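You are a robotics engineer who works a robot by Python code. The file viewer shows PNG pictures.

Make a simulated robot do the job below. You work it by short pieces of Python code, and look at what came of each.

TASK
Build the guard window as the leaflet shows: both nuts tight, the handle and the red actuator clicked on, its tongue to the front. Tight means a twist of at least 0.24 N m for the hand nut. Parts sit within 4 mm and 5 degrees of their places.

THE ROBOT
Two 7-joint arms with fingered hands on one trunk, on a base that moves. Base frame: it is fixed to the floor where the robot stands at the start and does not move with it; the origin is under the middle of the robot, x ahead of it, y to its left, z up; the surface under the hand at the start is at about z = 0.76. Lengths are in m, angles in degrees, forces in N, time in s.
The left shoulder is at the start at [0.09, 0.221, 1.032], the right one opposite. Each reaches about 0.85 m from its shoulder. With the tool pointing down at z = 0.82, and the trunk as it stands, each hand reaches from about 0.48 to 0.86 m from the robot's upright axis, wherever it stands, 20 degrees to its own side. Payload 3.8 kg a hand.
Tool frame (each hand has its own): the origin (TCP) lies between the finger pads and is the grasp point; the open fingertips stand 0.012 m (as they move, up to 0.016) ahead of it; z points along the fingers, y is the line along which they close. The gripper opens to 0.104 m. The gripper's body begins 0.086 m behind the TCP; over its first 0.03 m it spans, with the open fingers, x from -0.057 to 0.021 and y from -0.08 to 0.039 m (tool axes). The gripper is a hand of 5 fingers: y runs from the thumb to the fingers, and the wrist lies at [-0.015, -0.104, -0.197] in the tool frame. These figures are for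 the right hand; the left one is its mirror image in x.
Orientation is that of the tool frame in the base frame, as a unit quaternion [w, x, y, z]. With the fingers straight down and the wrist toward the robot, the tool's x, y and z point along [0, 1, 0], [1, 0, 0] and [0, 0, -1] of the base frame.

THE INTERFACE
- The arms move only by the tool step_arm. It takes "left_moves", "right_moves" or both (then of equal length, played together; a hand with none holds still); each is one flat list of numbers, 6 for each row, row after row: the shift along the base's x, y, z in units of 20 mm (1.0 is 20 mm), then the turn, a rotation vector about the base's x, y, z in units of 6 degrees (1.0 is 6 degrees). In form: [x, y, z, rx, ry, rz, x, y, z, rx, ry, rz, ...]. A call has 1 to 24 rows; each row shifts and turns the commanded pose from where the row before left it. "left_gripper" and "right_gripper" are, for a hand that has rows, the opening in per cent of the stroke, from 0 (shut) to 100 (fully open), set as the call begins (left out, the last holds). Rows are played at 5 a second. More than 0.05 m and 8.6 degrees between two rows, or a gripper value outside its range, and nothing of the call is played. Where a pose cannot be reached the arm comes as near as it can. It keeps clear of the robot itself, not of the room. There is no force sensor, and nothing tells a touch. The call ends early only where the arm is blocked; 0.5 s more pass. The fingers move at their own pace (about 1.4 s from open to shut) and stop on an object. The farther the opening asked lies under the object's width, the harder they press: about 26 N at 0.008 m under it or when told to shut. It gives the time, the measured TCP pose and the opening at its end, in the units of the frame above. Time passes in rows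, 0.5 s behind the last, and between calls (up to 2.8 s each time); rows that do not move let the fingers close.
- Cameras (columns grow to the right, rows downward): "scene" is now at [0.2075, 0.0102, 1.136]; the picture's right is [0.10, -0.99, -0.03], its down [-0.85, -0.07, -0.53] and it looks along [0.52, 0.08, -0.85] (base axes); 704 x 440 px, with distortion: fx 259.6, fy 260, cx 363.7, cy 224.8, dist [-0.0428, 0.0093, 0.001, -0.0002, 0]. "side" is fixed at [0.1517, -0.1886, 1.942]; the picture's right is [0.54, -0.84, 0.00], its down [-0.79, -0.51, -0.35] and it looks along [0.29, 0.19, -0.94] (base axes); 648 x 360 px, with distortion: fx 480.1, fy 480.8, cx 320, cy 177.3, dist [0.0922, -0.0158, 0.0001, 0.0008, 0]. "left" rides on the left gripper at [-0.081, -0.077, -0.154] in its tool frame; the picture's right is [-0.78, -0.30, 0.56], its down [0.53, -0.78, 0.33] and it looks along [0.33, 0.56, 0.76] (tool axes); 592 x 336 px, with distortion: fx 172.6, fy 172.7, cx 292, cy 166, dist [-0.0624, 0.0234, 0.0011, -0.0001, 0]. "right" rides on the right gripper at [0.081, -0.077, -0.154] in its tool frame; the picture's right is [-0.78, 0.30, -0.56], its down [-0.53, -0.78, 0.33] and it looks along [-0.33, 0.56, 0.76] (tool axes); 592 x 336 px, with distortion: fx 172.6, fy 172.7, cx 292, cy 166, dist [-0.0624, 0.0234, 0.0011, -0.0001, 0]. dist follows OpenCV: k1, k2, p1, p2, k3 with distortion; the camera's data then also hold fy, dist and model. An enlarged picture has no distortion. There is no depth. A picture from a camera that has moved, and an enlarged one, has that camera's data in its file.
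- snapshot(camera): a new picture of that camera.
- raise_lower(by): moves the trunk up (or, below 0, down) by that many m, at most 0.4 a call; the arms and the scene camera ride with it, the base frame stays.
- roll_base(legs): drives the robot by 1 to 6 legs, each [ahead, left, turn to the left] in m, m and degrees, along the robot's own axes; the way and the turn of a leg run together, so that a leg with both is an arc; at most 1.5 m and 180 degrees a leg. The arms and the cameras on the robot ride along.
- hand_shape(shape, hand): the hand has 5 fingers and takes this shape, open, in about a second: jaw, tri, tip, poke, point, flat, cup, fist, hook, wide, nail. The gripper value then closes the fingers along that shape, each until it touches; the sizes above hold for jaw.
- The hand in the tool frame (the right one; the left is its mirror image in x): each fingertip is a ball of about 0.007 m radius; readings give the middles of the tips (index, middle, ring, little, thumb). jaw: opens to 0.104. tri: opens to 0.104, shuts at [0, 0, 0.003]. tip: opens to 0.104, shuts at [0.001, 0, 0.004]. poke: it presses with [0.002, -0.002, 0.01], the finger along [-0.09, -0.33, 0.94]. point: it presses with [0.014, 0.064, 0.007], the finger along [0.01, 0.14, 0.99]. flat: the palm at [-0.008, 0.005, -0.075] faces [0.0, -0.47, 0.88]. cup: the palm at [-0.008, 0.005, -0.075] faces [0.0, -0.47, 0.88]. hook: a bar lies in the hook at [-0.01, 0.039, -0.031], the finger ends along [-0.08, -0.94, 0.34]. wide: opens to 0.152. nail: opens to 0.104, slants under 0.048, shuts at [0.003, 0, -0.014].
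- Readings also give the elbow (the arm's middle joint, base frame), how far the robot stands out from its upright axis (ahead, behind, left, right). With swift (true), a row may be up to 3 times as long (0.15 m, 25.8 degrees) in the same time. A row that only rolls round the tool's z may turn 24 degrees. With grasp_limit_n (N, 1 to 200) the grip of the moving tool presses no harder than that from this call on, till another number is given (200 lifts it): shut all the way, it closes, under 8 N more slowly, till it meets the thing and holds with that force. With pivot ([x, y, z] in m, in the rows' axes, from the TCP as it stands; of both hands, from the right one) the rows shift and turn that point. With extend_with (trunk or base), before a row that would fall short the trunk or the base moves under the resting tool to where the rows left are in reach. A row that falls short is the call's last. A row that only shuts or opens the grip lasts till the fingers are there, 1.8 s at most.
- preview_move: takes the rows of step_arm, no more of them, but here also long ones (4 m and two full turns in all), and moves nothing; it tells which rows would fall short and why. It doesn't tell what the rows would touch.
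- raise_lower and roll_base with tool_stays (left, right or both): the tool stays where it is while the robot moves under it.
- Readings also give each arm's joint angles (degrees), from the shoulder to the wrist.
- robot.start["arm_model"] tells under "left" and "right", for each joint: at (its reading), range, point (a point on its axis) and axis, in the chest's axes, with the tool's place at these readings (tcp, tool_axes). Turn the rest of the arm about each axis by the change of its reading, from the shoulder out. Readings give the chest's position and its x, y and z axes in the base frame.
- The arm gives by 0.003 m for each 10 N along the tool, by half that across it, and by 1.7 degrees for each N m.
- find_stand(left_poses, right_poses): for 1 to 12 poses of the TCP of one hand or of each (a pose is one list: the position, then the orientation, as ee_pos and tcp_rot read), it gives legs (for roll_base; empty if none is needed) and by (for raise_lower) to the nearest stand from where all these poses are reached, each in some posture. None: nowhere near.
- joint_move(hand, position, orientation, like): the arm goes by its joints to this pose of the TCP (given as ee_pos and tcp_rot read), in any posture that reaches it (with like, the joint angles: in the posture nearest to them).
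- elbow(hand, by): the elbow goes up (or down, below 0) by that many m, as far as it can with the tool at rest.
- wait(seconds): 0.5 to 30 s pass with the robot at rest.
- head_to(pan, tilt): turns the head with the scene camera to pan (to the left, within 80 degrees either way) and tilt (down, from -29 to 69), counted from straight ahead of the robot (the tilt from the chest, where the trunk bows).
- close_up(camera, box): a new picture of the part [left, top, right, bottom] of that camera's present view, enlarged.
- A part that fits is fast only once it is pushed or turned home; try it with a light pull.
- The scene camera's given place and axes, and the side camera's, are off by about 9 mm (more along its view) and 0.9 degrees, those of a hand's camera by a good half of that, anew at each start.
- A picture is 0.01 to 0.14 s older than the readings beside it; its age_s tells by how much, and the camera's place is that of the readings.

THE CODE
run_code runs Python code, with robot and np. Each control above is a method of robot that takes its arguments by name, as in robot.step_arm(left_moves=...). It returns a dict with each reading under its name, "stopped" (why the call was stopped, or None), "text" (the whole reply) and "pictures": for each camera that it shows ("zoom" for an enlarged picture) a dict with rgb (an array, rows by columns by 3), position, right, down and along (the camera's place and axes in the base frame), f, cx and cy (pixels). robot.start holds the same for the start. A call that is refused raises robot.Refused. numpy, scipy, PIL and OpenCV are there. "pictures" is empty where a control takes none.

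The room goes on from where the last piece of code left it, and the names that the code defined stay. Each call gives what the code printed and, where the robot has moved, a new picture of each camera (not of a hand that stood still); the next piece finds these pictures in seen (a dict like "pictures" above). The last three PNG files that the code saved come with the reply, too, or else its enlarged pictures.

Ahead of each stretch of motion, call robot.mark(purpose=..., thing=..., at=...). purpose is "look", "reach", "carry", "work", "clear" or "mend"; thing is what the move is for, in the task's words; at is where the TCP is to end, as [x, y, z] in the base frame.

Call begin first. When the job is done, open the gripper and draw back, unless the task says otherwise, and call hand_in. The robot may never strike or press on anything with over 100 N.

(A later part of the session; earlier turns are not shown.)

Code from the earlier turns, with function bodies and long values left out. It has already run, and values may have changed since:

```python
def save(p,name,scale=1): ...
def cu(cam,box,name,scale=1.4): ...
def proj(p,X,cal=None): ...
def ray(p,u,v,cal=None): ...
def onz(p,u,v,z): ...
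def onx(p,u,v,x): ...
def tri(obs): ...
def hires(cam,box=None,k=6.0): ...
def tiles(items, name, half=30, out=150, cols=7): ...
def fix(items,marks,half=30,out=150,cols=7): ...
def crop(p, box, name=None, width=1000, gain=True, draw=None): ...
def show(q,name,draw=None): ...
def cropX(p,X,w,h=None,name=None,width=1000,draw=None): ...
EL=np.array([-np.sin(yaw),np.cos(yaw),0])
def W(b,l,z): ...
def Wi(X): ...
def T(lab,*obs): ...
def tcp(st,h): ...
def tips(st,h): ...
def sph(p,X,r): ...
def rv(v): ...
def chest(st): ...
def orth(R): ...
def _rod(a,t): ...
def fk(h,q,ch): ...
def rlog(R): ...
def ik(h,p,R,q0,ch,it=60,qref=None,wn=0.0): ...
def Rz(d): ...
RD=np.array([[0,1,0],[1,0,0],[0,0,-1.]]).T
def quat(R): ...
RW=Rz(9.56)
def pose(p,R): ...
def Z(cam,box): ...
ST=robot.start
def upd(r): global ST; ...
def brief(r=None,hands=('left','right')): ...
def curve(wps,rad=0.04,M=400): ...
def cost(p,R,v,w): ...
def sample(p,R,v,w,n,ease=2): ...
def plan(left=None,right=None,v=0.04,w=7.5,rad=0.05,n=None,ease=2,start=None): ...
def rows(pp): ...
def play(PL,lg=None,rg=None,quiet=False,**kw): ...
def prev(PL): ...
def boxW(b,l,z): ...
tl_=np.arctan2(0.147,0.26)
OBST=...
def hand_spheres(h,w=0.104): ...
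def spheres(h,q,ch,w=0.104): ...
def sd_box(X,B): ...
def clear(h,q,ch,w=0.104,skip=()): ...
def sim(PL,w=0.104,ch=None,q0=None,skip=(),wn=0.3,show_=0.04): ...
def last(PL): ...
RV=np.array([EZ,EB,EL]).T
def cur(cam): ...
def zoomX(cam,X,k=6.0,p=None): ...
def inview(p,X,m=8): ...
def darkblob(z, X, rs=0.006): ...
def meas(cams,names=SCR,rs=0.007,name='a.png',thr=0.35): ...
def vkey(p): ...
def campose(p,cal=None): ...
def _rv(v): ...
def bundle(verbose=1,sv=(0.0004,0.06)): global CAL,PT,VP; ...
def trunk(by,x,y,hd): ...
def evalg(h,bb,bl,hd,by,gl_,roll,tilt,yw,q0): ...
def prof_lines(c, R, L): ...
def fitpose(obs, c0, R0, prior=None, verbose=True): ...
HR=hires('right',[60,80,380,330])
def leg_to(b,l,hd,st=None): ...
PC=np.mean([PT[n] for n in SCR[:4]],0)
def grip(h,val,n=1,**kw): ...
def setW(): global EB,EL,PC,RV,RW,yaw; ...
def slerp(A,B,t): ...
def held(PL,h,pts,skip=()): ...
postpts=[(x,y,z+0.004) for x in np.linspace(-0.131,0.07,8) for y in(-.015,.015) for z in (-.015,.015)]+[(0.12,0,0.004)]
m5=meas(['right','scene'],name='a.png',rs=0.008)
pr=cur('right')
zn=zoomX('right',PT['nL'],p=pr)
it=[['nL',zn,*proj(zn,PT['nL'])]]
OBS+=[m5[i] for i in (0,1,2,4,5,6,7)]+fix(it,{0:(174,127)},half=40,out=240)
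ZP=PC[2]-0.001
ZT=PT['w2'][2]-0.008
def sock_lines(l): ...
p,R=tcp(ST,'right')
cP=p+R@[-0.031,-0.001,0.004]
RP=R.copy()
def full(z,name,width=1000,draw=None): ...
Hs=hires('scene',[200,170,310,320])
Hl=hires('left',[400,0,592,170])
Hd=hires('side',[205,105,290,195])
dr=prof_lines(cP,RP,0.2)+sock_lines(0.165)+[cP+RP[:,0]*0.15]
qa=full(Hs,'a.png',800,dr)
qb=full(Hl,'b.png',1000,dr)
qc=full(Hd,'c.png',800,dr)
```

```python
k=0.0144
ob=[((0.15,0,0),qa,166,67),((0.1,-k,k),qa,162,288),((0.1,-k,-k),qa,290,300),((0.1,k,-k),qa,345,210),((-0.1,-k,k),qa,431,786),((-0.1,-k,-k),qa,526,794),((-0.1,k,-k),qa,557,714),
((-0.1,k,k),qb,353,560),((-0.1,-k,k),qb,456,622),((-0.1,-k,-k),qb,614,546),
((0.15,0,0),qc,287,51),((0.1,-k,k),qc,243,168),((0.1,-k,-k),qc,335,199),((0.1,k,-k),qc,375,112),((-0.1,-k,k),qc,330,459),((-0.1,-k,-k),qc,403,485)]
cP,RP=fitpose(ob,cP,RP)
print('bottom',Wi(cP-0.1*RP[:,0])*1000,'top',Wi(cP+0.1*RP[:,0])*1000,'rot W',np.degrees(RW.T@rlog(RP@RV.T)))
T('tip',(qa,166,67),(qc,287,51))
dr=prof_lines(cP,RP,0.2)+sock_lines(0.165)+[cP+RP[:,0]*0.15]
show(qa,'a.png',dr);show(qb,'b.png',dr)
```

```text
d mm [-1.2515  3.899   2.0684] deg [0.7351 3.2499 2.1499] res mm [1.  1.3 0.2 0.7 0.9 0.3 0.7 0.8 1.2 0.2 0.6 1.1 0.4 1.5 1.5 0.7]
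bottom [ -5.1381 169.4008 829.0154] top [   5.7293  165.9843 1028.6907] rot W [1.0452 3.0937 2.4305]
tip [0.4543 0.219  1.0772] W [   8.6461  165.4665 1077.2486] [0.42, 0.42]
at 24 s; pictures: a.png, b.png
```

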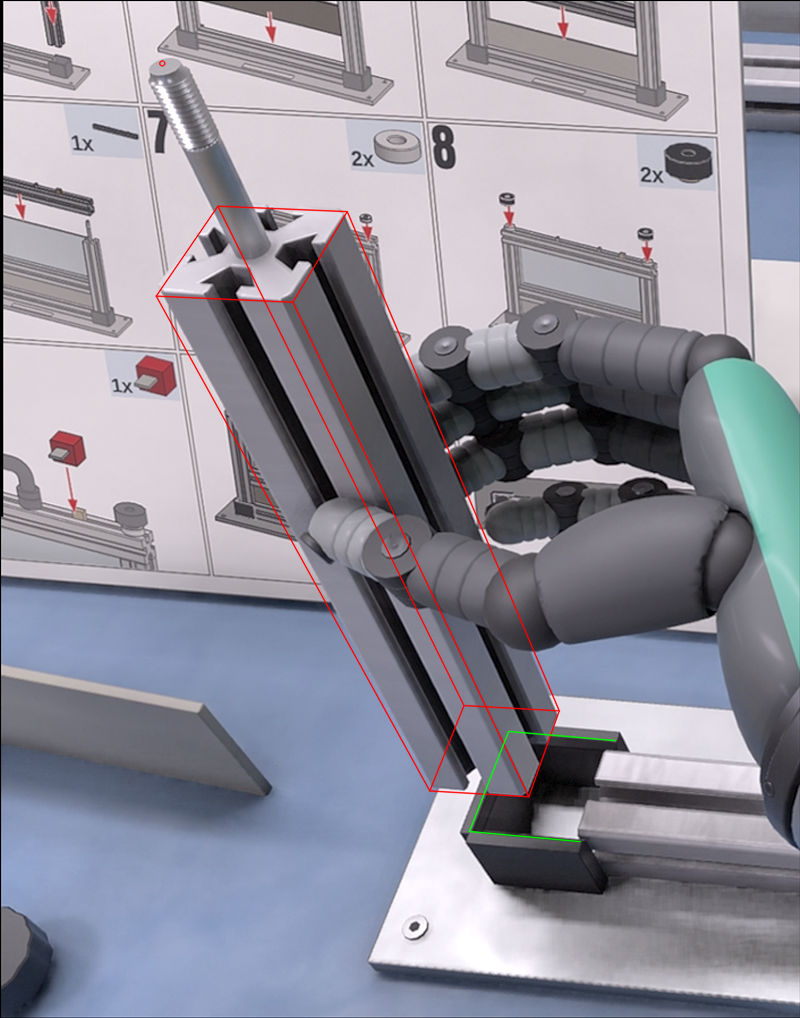

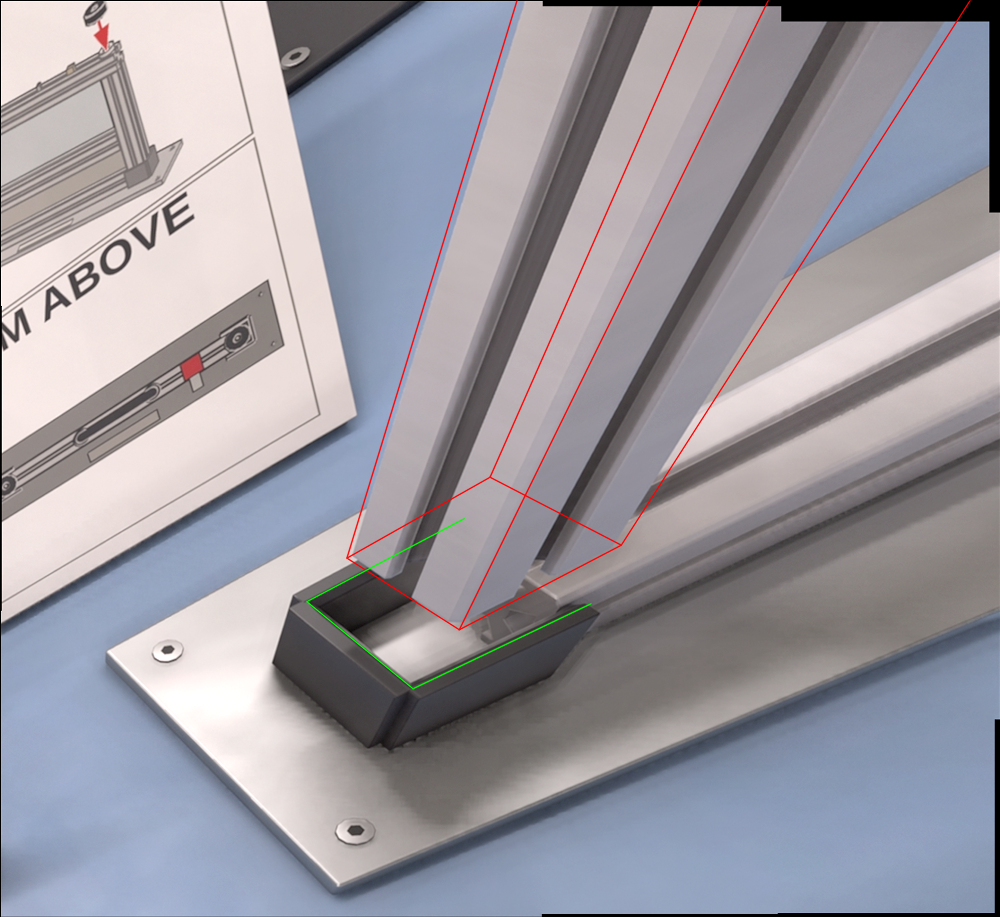

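```python
def hand_for(h,c,Rc,ct,Rt):
    p,R=tcp(ST,h); D=Rt@Rc.T; return ct+D@(p-c),D@R
def attach(h,c,Rc):
    p,R=tcp(ST,h); return R.T@(c-p),R.T@Rc
def where(h,A):
    p,R=tcp(ST,h); return p+R@A[0],R@A[1]
AP=attach('right',cP,RP); print(AP)
tg=hand_for('right',cP,RP,W(0,0.1658,ZP+0.036+0.1),RV)
r=play(plan(right=[tg],v=0.012,w=2))
cP,RP=where('right',AP)
Hs=hires('scene',[200,170,310,320]); Hl=hires('left',[400,20,560,170])
dr=prof_lines(cP,RP,0.2)+sock_lines(0.165)+[cP+RP[:,0]*0.1485]
qa=full(Hs,'a.png',800,dr); qb=full(Hl,'b.png',1000,dr)
print('bottom',Wi(cP-0.1*RP[:,0])*1000,'top',Wi(cP+0.1*RP[:,0])*1000,'rot W',np.degrees(RW.T@rlog(RP@RV.T)))
```

```text
(array([-0.0289, -0.0016,  0.008 ]), array([[ 0.9983, -0.0531,  0.0233],
       [ 0.0539,  0.9979, -0.0371],
       [-0.0213,  0.0383,  0.999 ]]))
t 25.4 stopped None base [0.108, -0.0776, 9.4] chest [0.1128, -0.0771, 1.1737] pitch 6.8
right [0.4458, 0.2109, 0.9356] [-0.515, 0.458, 0.546, 0.476] w 0.021 q [8.7, 5.2, -52.2, 105.6, -7.4, -12.0, 99.2] elb [0.218, -0.2876, 0.8744]
right err mm [-0.8728  0.3365  1.6473] deg [ 0.2549  0.3711 -0.143 ]
bottom [ -1.5138 166.9831 806.5199] top [  -0.3862  165.8885 1006.5137] rot W [ 0.3132  0.3234 -0.143 ]
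at 25 s; pictures: scene, right, side, a.png, b.png
```

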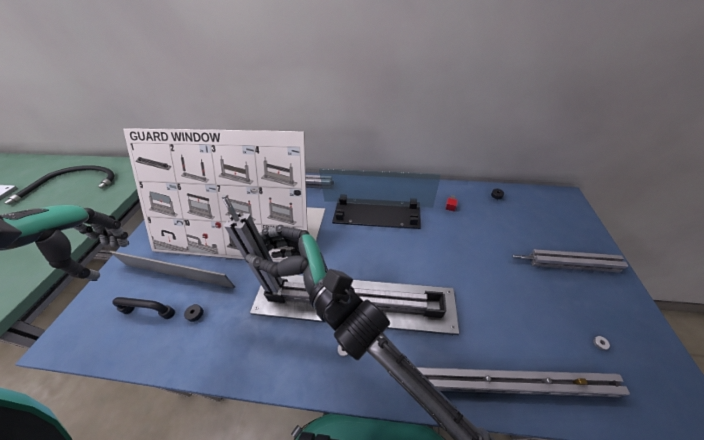

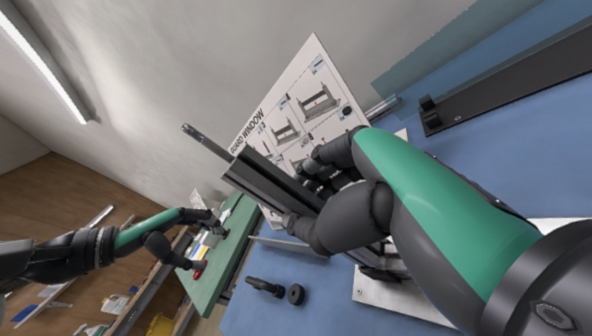

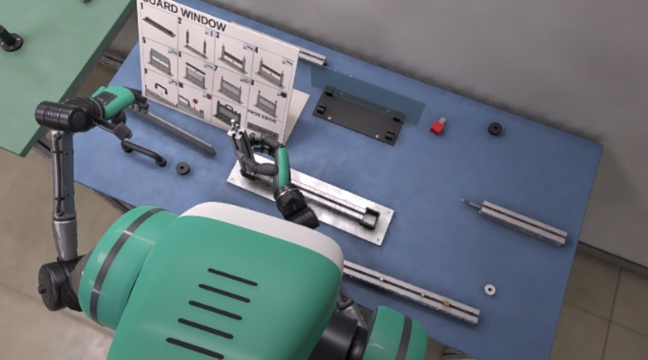

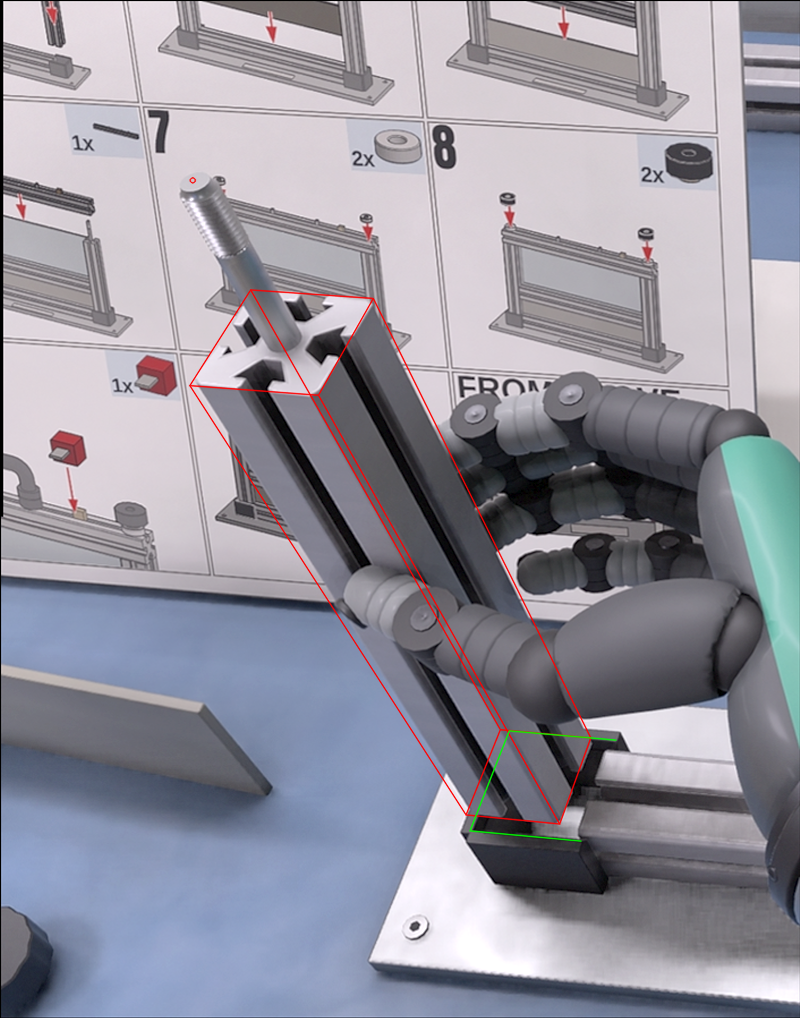

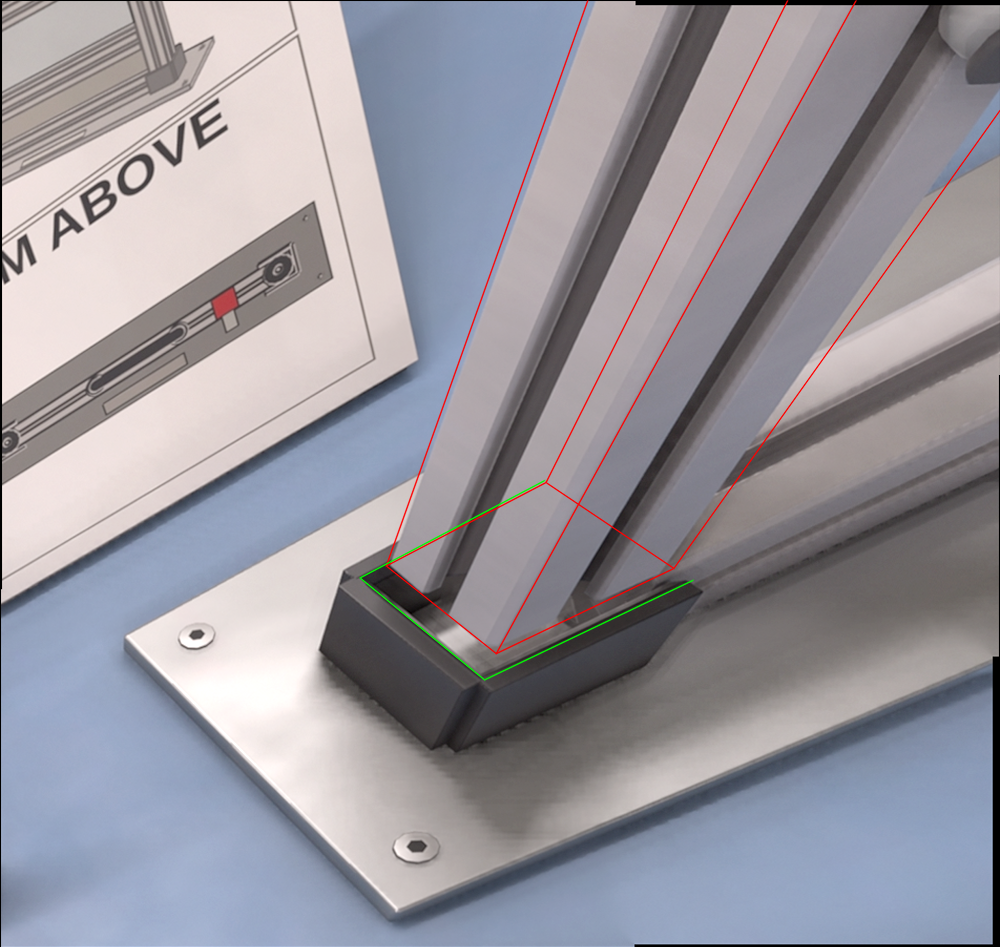

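```python
tg=hand_for('right',cP,RP,W(0,0.1658,ZP+0.018+0.1),RV)
r=play(plan(right=[tg],v=0.005,w=2,ease=1))
cP,RP=where('right',AP); print('bottom',Wi(cP-0.1*RP[:,0])*1000,'top',Wi(cP+0.1*RP[:,0])*1000,'rot W',np.degrees(RW.T@rlog(RP@RV.T)))
dr=prof_lines(cP,RP,0.2)+[cP+RP[:,0]*0.1485]
qa=full(Z('scene',[200,180,310,320]),'a.png',900,dr); qb=full(Z('left',[420,50,540,160]),'b.png',900,dr)
```

```text
t 26.7 stopped None base [0.108, -0.0776, 9.4] chest [0.1128, -0.0772, 1.1737] pitch 6.8
right [0.4464, 0.2092, 0.9165] [-0.512, 0.456, 0.551, 0.476] w 0.0211 q [8.1, 5.2, -51.9, 102.6, -7.8, -8.6, 98.5] elb [0.2153, -0.2885, 0.8752]
right err mm [-0.2728 -1.3635  0.5473] deg [-0.0572 -0.2207  0.0813]
bottom [ -0.0378 164.2916 787.3669] top [ -0.7642 164.6165 987.3653] rot W [-0.0932 -0.208   0.0813]
at 27 s; pictures: scene, right, side, a.png, b.png
```

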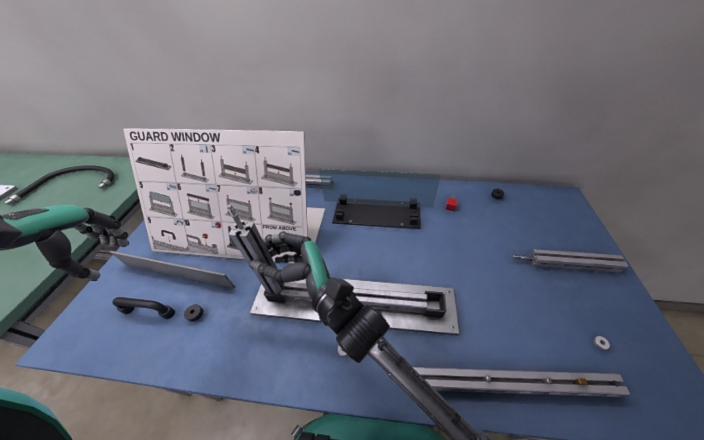

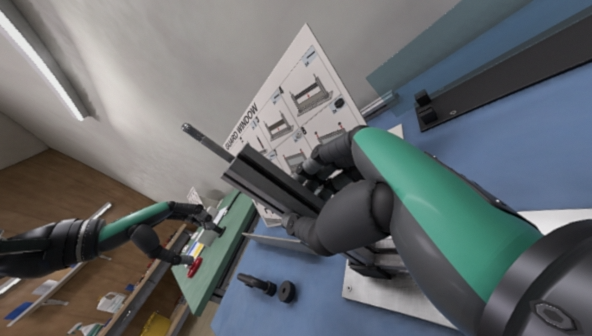

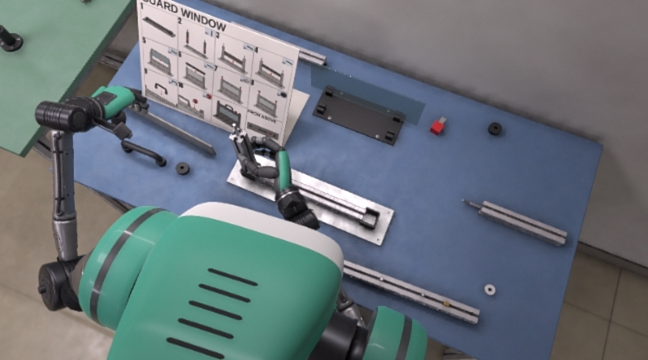

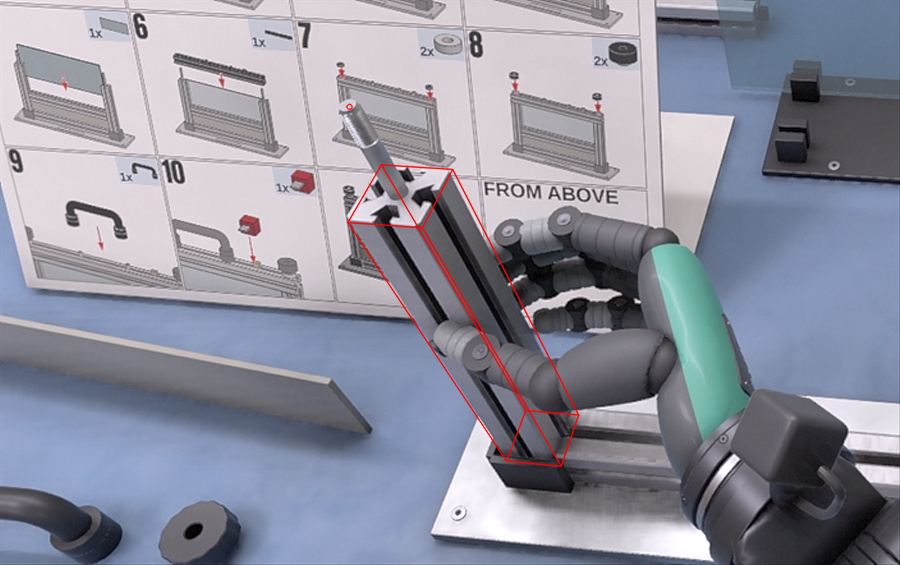

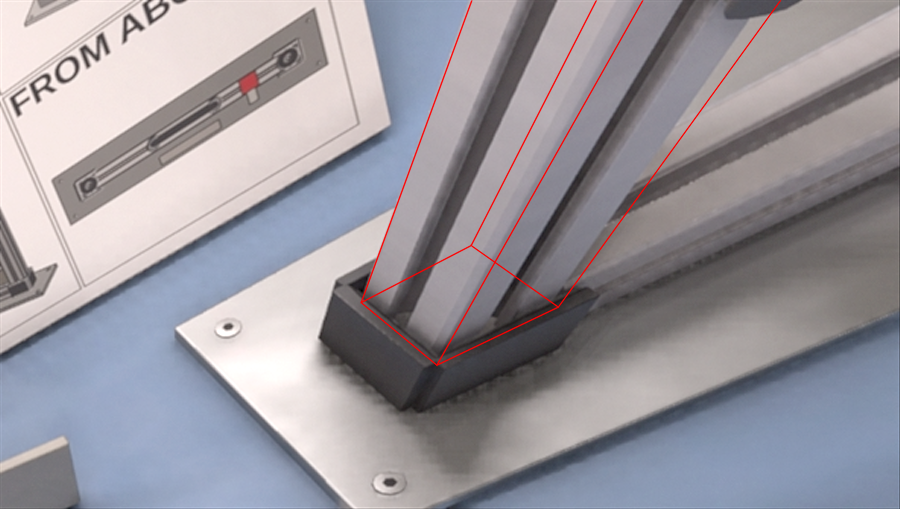

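```python
def shift(h,d,n=None,v=0.005,rot=None,g=None,quiet=False,**kw):
    d=np.array(d,float); n=n or max(1,int(np.ceil(np.linalg.norm(d)/v)))
    row=np.r_[d/n/0.02,(np.array(rot) if rot is not None else np.zeros(3))/n/6]
    a={h+'_moves':[float(x) for x in np.tile(row,n)]}
    if g is not None: a[h+'_gripper']=g
    p0,R0=tcp(ST,h); r=upd(robot.step_arm(**a,**kw)); p1,R1=tcp(r,h)
    if not quiet: brief(r,[h])
    print('moved W mm',RW.T@(p1-p0)*1000,'asked',RW.T@d*1000,'turn',np.degrees(RW.T@rlog(R1@R0.T)),r['stopped'] or '')
    return r
robot.mark(purpose='work',thing='first post, pushed home',at=[float(x) for x in tcp(ST,'right')[0]+[0,0,-0.019]])
r=shift('right',np.array([0,0,-0.0225])+0.0005*EL,n=5)
cP,RP=where('right',AP); print('bottom',Wi(cP-0.1*RP[:,0])*1000,'top',Wi(cP+0.1*RP[:,0])*1000,'rot W',np.degrees(RW.T@rlog(RP@RV.T)),ZP)
ideal=prof_lines(W(0,0.165,ZP+0.1),RV,0.2)+[W(0,0.165,ZP+0.2485)]
qa=full(Z('scene',[205,200,305,320]),'a.png',1000,ideal); qb=full(Z('side',[215,115,285,185]),'b.png',900,ideal)
```

```text
t 28.2 stopped None base [0.108, -0.0777, 9.4] chest [0.1125, -0.0777, 1.1738] pitch 6.8
right [0.4469, 0.2104, 0.8955] [-0.512, 0.454, 0.55, 0.479] w 0.0211 q [7.3, 4.6, -51.3, 98.8, -8.0, -4.3, 97.8] elb [0.2112, -0.2881, 0.878]
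moved W mm [  0.693    1.0999 -21.    ] asked [  0.    0.5 -22.5] turn [ 0.3216 -0.2645 -0.102 ] 
bottom [  1.2647 166.1144 766.4143] top [ -0.3853 165.3187 966.4059] rot W [ 0.228  -0.4726 -0.0215] 0.7688296886477519
at 28 s; pictures: scene, right, side, a.png, b.png
```

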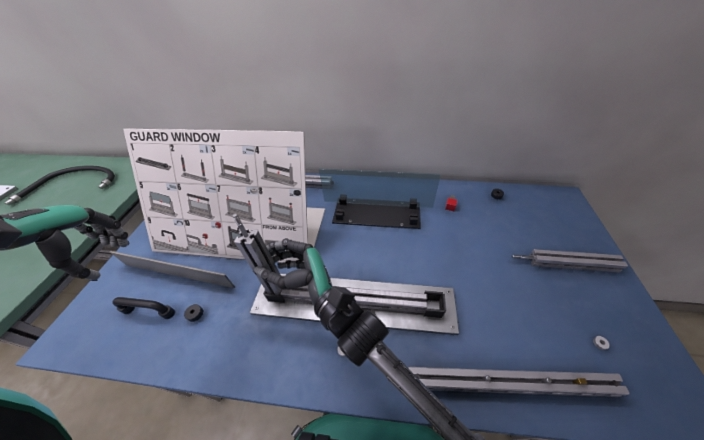

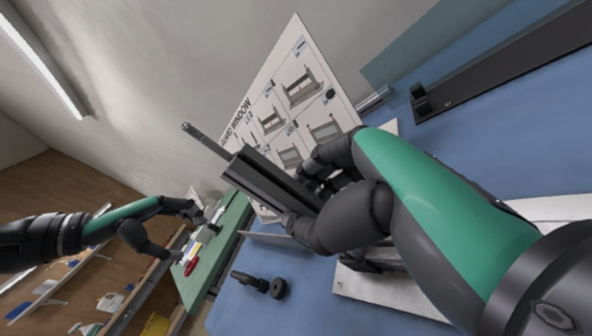

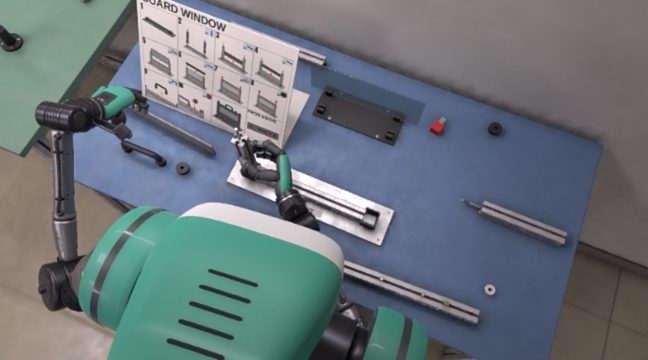

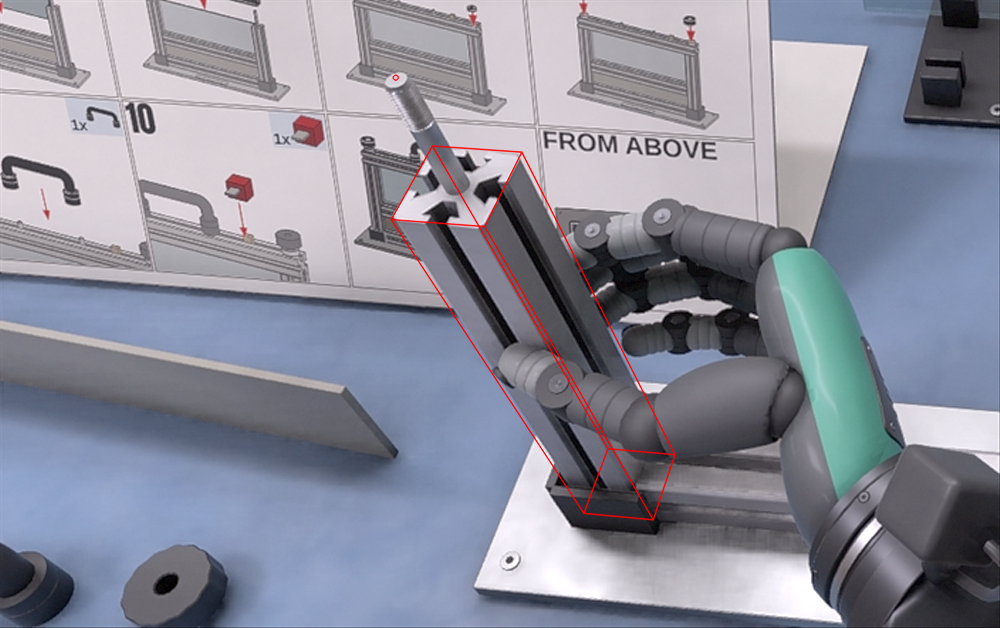

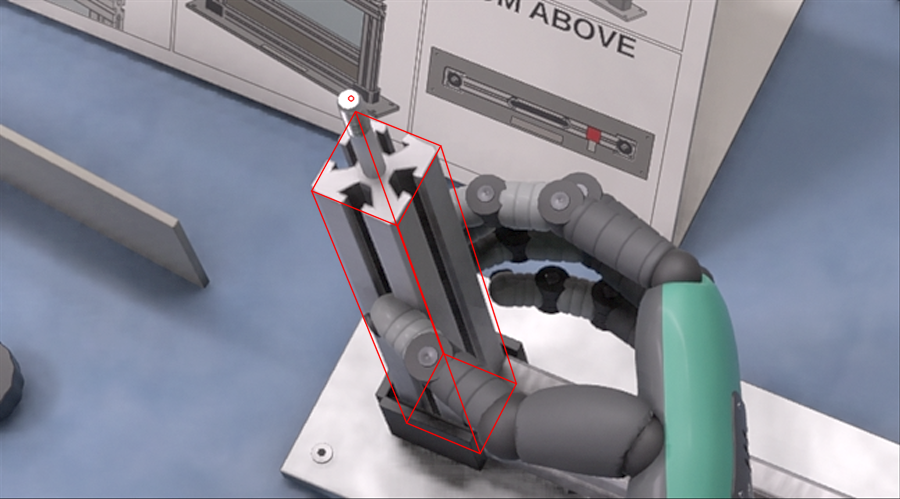

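```python
cN=np.array([0.697,-0.425,0.775]); RpN=Rz(99.7)
qa=cropX(zoomX('scene',cN+[0,0.02,0],5),cN+[0,0.02,0],0.32,0.1,'a.png',1100); qb=cropX(zoomX('side',cN+[0,0.02,0],5),cN+[0,0.02,0],0.28,0.16,'b.png',1000)
qc=cropX(HR,cN+[0,0.07,0],0.32,0.12,'c.png',1100)
```

```text
at 28 s; pictures: a.png, b.png, c.png
```

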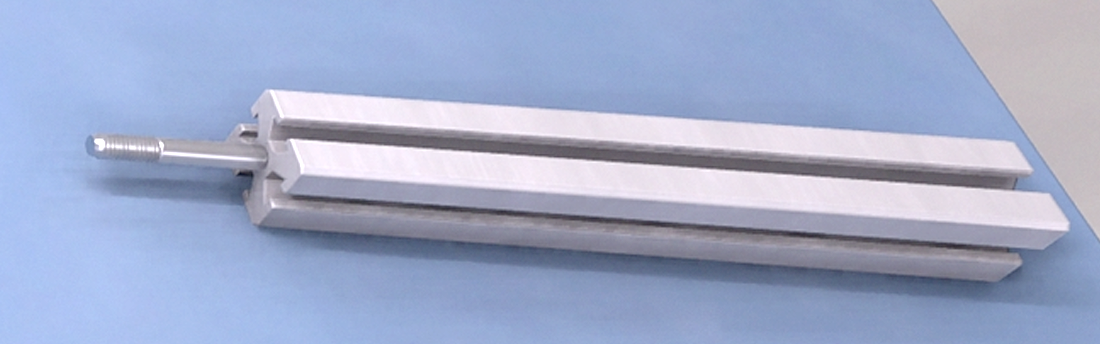

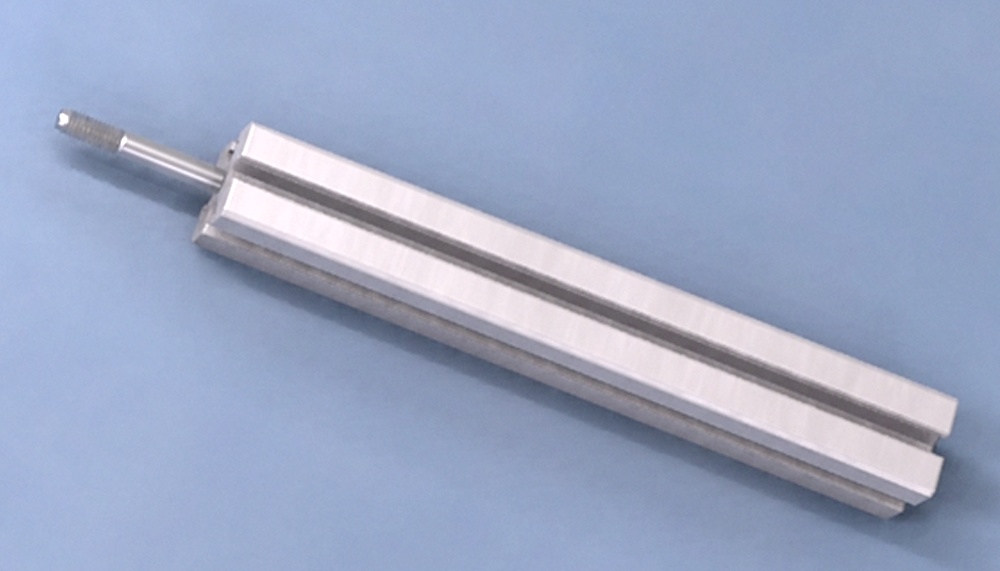

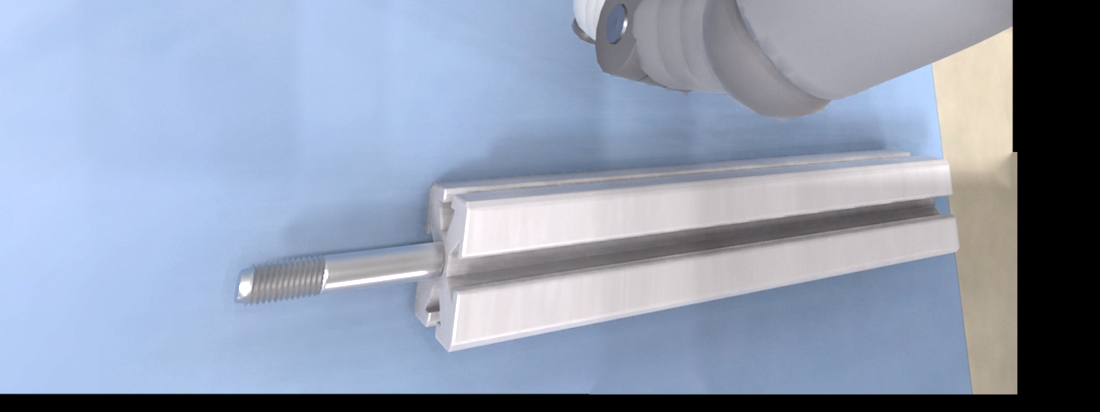

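```python
a=T('bl',(qa,280,119),(qb,238,157),(qc,465,254)); b=T('fl',(qa,289,141),(qb,232,178),(qc,457,293)); c=T('br',(qa,1032,170),(qb,951,431),(qc,951,193)); d=T('fr',(qa,1049,194),(qb,942,458),(qc,954,217))
print(np.linalg.norm(a-b),np.linalg.norm(c-d),np.linalg.norm(a+b-c-d)/2)
cN=(a+b+c+d)/4-[0,0,0.015]; axN=(a+b-c-d)*[1,1,0]; axN/=np.linalg.norm(axN); yN=np.degrees(np.arctan2(axN[1],axN[0])); print(cN,yN,ZT)
RN=Rz(yN-90)@RD; gN=cN+0.03*axN; gN[2]=ZT+0.015+0.0045
def rebuild():
    OBST.update(table=boxW((-0.2,0.44),(-0.65,0.65),(0.73,ZT)),wall=boxW((0.452,0.6),(-1,1),(0,2)),
     leaflet=(W(0.159,0.331,0.895),RW@rv([0,tl_,0]),np.array([0.004,0.212,0.151])),
     pane=boxW((0.297,0.305),(-0.188,0.127),(0.767,0.882)),rack=boxW((0.24,0.335),(-0.135,0.075),(ZT,0.793)),
     base=boxW((-0.021,0.021),(-0.186,0.186),(ZT,0.80)),dark=(np.array([0.4245,0.4835,0.788]),Rz(3.76),np.array([0.002,0.156,0.028])),
     handle=boxW((-0.085,-0.05),(0.38,0.51),(ZT,0.818)),toprail=(np.array([0.3965,-0.258,0.78]),Rz(12.7),np.array([0.015,0.18,0.02])))
rebuild(); OBST.pop('postN',None)
OBST['postL']=boxW((-0.015,0.015),(0.15,0.18),(ZP,ZP+0.2)); OBST['studL']=boxW((-0.004,0.004),(0.161,0.169),(ZP,ZP+0.249))
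p,R=tcp(ST,'right')
P1=plan(right=[(p-0.06*EL+[0,0,0.005],R),(W(0.07,-0.2,0.93),slerp(R,RN,0.55)),(gN+[0,0,0.07],RN),(gN+[0,0,0.035],RN)],rad=0.05); sim(P1,0.06); prev(P1)
```

```text
bl [ 0.6861 -0.326   0.7876] W [ 146.3647 -410.6323  787.5627] [0.31, 1.09, 0.82]
fl [ 0.6787 -0.327   0.7878] W [ 138.9001 -410.3323  787.8032] [0.51, 0.48, 0.18]
br [ 0.7196 -0.5232  0.7883] W [ 146.5362 -610.6606  788.27  ] [0.61, 0.77, 1.1]
fr [ 0.7117 -0.5245  0.7882] W [ 138.4973 -610.541   788.1887] [0.83, 0.43, 0.88]
0.007474544399552375 0.008040196511506658 0.20011927869191926
[ 0.699  -0.4252  0.773 ] 99.56256481439553 0.7598778491256735
right n 20 ikerr 0.0 qend [ 39.  75. -49.  97.  59. -42.  27.] margin [73. 28. 96. 13. 97. 71. 76.] {'toprail': (np.float64(0.038), 'fore', 1), 'postL': (np.float64(0.014), 'hand', 1), 'studL': (np.float64(0.025), 'hand', 0)}
20 rows; every row is in reach
right fingertips at the last pose, as now bent (base frame): [[0.71, -0.385, 0.808], [0.712, -0.402, 0.808], [0.715, -0.419, 0.813], [0.715, -0.435, 0.825], [0.673, -0.397, 0.809]]
at 28 s; pictures: scene, side
```

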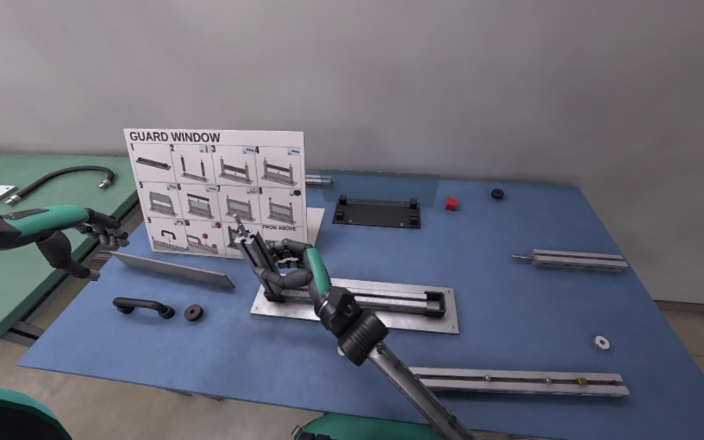

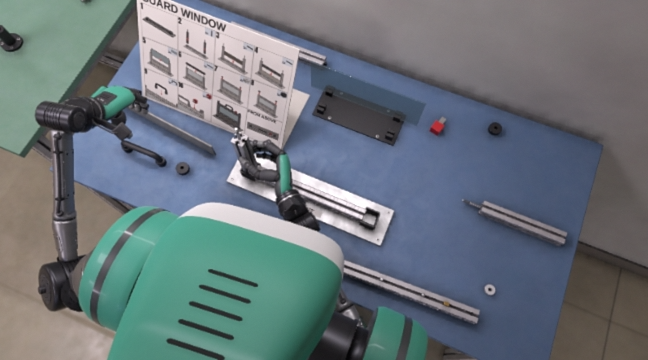

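```python
gN[2]=0.7785
robot.mark(purpose='clear',thing='first post',at=[float(x) for x in p-0.06*EL])
r=grip('right',58)
robot.mark(purpose='reach',thing='second post',at=[float(x) for x in gN])
p,R=tcp(ST,'right')
P1=plan(right=[(p-0.065*EL+[0,0,0.005],R),(W(0.07,-0.2,0.93),slerp(R,RN,0.55)),(gN+[0,0,0.07],RN),(gN+[0,0,0.035],RN)],rad=0.05)
r=play(P1)
RpN=Rz(yN)
qa=full(Z('right',[130,100,400,300]),'a.png',1000,prof_lines(cN,RpN,0.2)); qb=full(Z('scene',[205,200,305,320]),'b.png',900,ideal)
```

```text
t 29.8 stopped None base [0.108, -0.0776, 9.4] chest [0.1128, -0.0773, 1.1737] pitch 6.8
right [0.4456, 0.2117, 0.894] [-0.512, 0.456, 0.55, 0.477] w 0.06 q [7.2, 4.6, -51.3, 98.7, -8.1, -4.5, 97.7] elb [0.2105, -0.2863, 0.8752]
[[0.0067, 0.0367, 0.0037], [-0.0103, 0.0374, 0.004], [-0.028, 0.0376, -0.0003], [-0.0424, 0.0384, -0.0124], [0.0002, -0.0377, 0.003]]
t 34.3 stopped None base [0.108, -0.0776, 9.4] chest [0.1123, -0.0779, 1.1707] pitch 6.9
right [0.694, -0.3958, 0.8149] [-0.002, 0.643, 0.766, -0.001] w 0.0603 q [57.3, 78.1, -70.4, 97.1, 61.2, -38.2, 30.2] elb [0.3087, -0.5492, 1.1208]
right err mm [-0.0507 -0.2004  1.4   ] deg [0.0605 0.249  0.4155]
at 34 s; pictures: scene, right, side, a.png, b.png
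```

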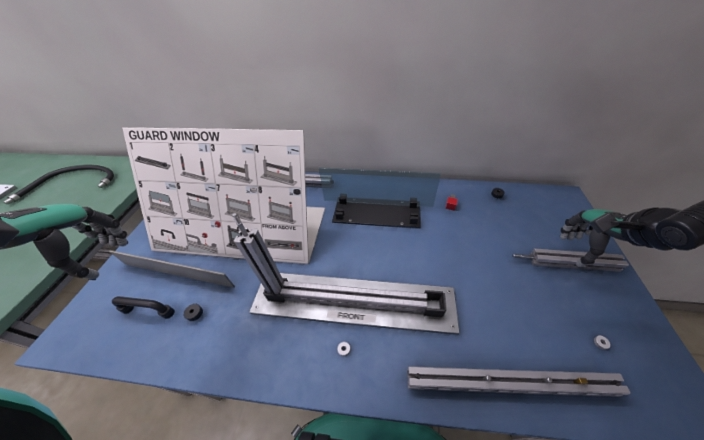

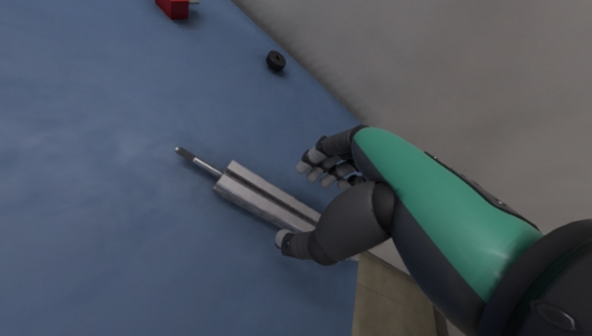

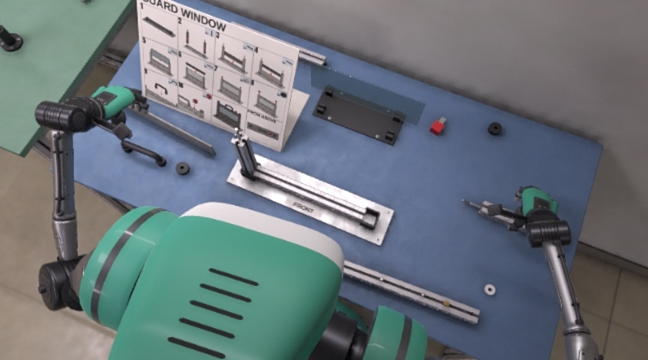

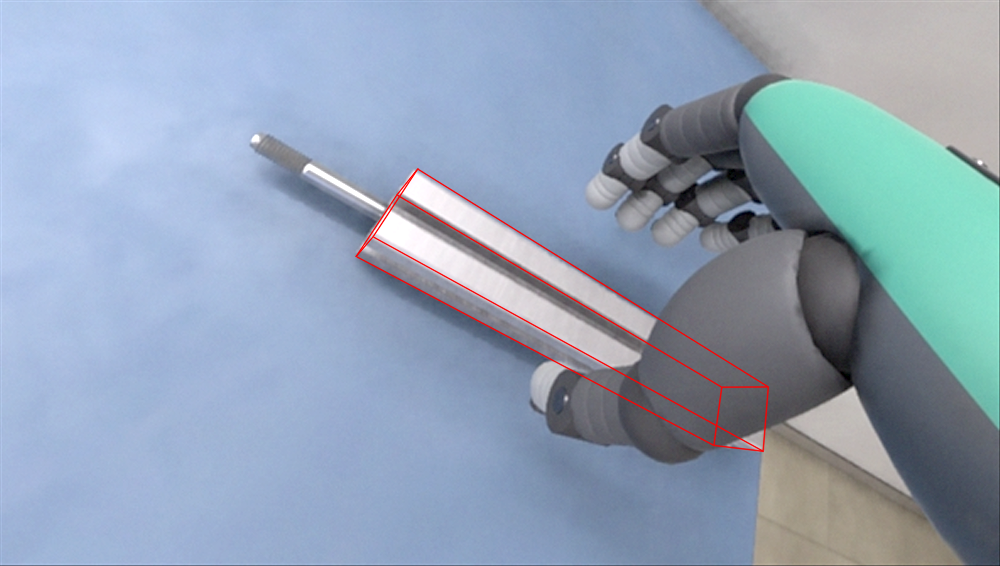

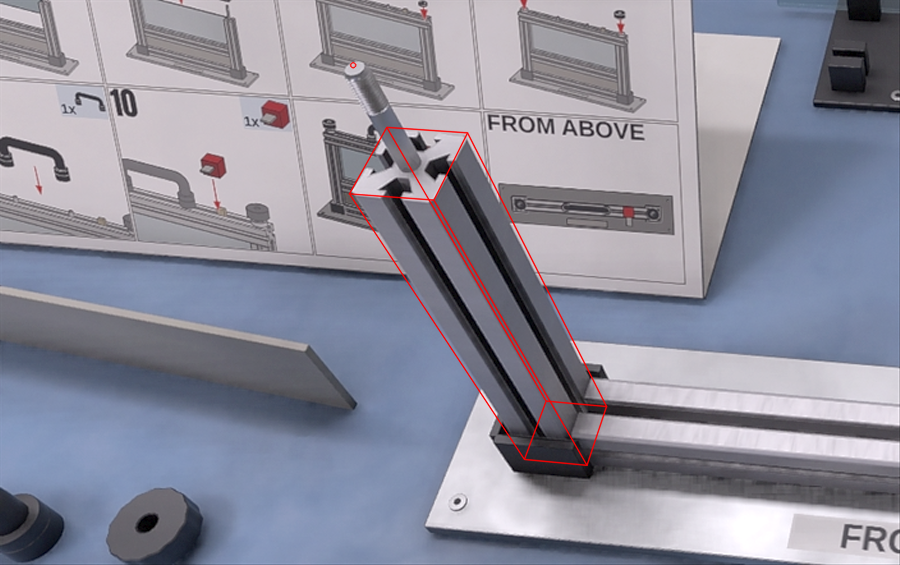

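```python
r=play(plan(right=[(gN,RN)],v=0.015,ease=1))
qa=full(Z('right',[130,100,400,300]),'a.png',800,prof_lines(cN,RpN,0.2))
```

```text
t 35.7 stopped None base [0.108, -0.0776, 9.4] chest [0.1126, -0.0778, 1.1707] pitch 6.9
right [0.6949, -0.3968, 0.7759] [0.003, 0.647, 0.762, 0.0] w 0.0603 q [54.0, 75.1, -71.5, 93.6, 55.9, -34.0, 33.7] elb [0.3146, -0.5439, 1.1026]
right err mm [ 0.8493 -1.2004 -2.6   ] deg [-0.2221 -0.2626 -0.2305]
at 36 s; pictures: scene, right, side, a.png
```

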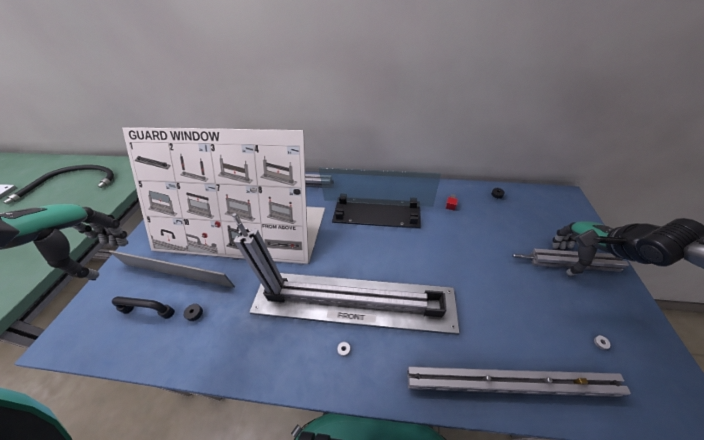

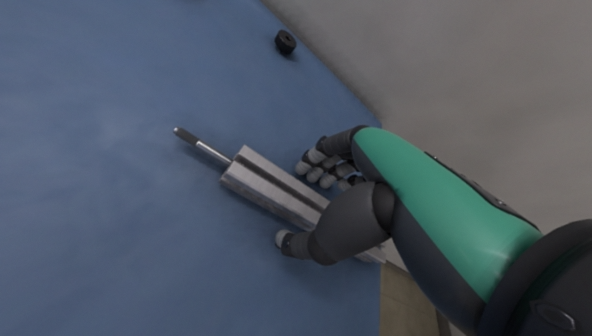

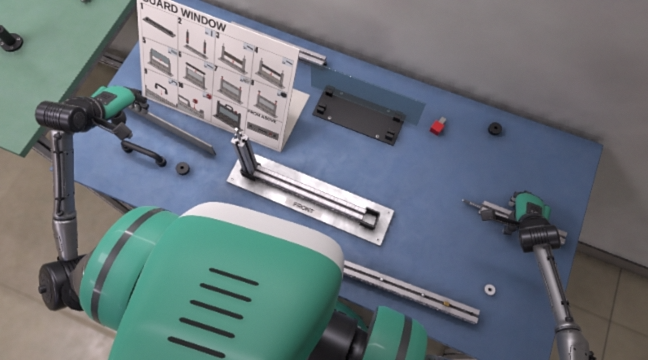

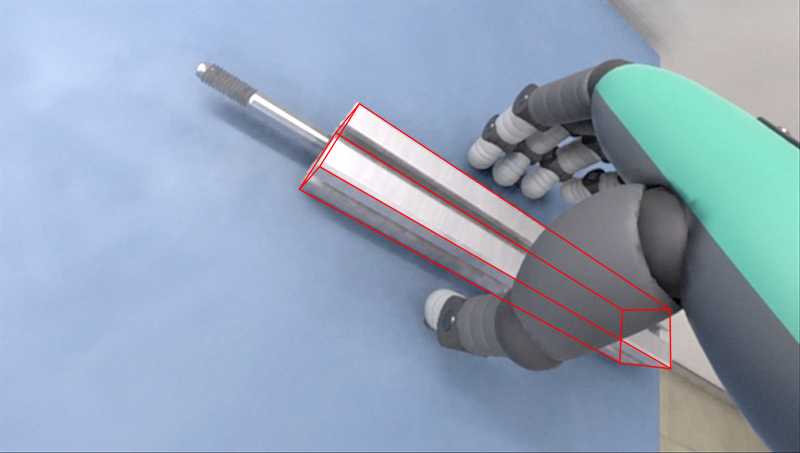

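```python
r=shift('right',[0,0,0.003],n=1,g=50,quiet=True)
r=grip('right',0)
p,R=tcp(ST,'right')
hv=W(0.0,-0.165-0.005,ZP+0.03+0.022+0.13)
P3=plan(right=[(p+[0,0,0.08],R),(W(0.09,-0.33,0.96),slerp(R,RV,0.6)),(hv+[0,0,0.03],RV),(hv,RV)],rad=0.05); sim(P3,0.03); prev(P3); held(P3,'right',postpts)
```

```text
moved W mm [0.5292 1.3304 3.1   ] asked [0. 0. 3.] turn [0. 0. 0.] 
t 38.1 stopped None base [0.108, -0.0776, 9.4] chest [0.1125, -0.0778, 1.1707] pitch 6.9
right [0.6951, -0.3952, 0.7788] [0.004, 0.647, 0.763, -0.001] w 0.023 q [54.2, 75.3, -71.4, 93.9, 56.3, -34.4, 33.4] elb [0.3124, -0.5476, 1.1049]
[[0.0055, 0.0146, 0.0041], [-0.0108, 0.0159, 0.0042], [-0.0278, 0.0151, 0.0001], [-0.0423, 0.0142, -0.012], [-0.001, -0.0247, 0.0028]]
right n 17 ikerr 0.0828 qend [ 105.   93. -127.  138.  164.   -4.   -9.] margin [ 59.  51.  20.   5.   0.  72. 139.] {'table': (np.float64(0.005), 'hand', 0)}
17 rows; every row is in reach
right fingertips at the last pose, as now bent (base frame): [[0.516, -0.108, 0.958], [0.516, -0.108, 0.941], [0.516, -0.111, 0.924], [0.517, -0.123, 0.908], [0.476, -0.115, 0.952]]
held {'table': (-0.001, 0), 'base': (0.02, 17)}
at 38 s; pictures: scene, right, side
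```

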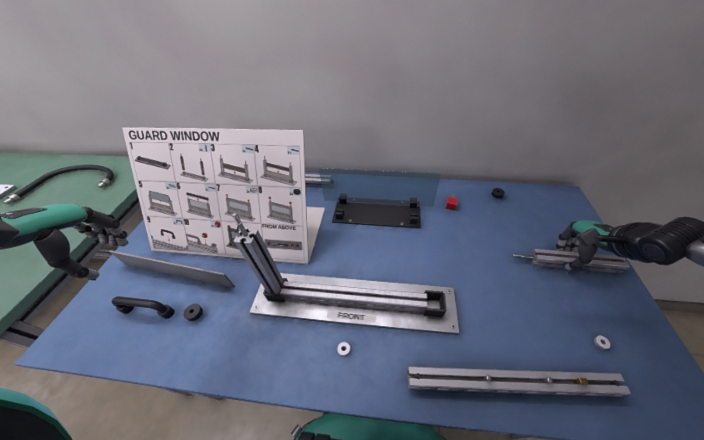

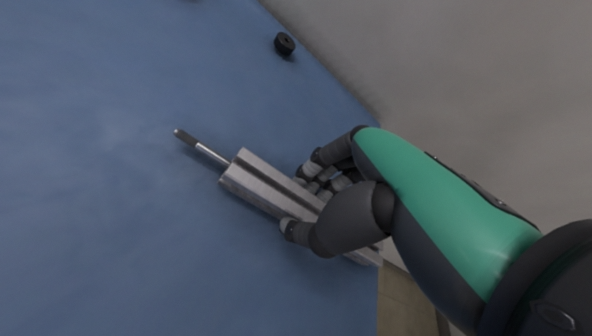

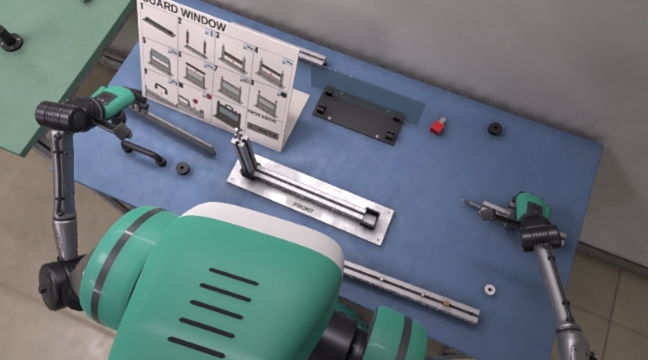

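```python
robot.mark(purpose='carry',thing='second post to the right socket',at=[float(x) for x in W(0.002,-0.17,ZP+0.13)])
r=play(P3); print(r['right_fingertips'])
p,R=tcp(ST,'right'); cP=p+R@[-0.029,-0.003,0.006]; RP=R.copy()
dr=prof_lines(cP,RP,0.2)+sock_lines(-0.165)+[cP+RP[:,0]*0.1485]
Hs=hires('scene',[400,180,530,330]); Hd=hires('side',[345,145,425,240])
qa=full(Hs,'a.png',800,dr); qc=full(Hd,'b.png',800,dr)
```

```text
t 43.2 stopped None base [0.108, -0.0777, 9.4] chest [0.1133, -0.0776, 1.1741] pitch 6.8
right [0.5017, -0.1138, 0.9486] [0.544, -0.455, -0.538, -0.456] w 0.017 q [-19.7, 24.5, 4.9, 125.2, 106.3, -43.4, 11.5] elb [0.1225, -0.4278, 0.9205]
right err mm [ 0.0117 -0.6278 -2.2297] deg [0.3756 0.319  0.2123]
[[0.0032, 0.0151, 0.0047], [-0.011, 0.0148, 0.0036], [-0.028, 0.0145, 0.0], [-0.0437, 0.0112, -0.0114], [-0.001, -0.0213, 0.0028]]
at 43 s; pictures: scene, right, side, a.png, b.png
```

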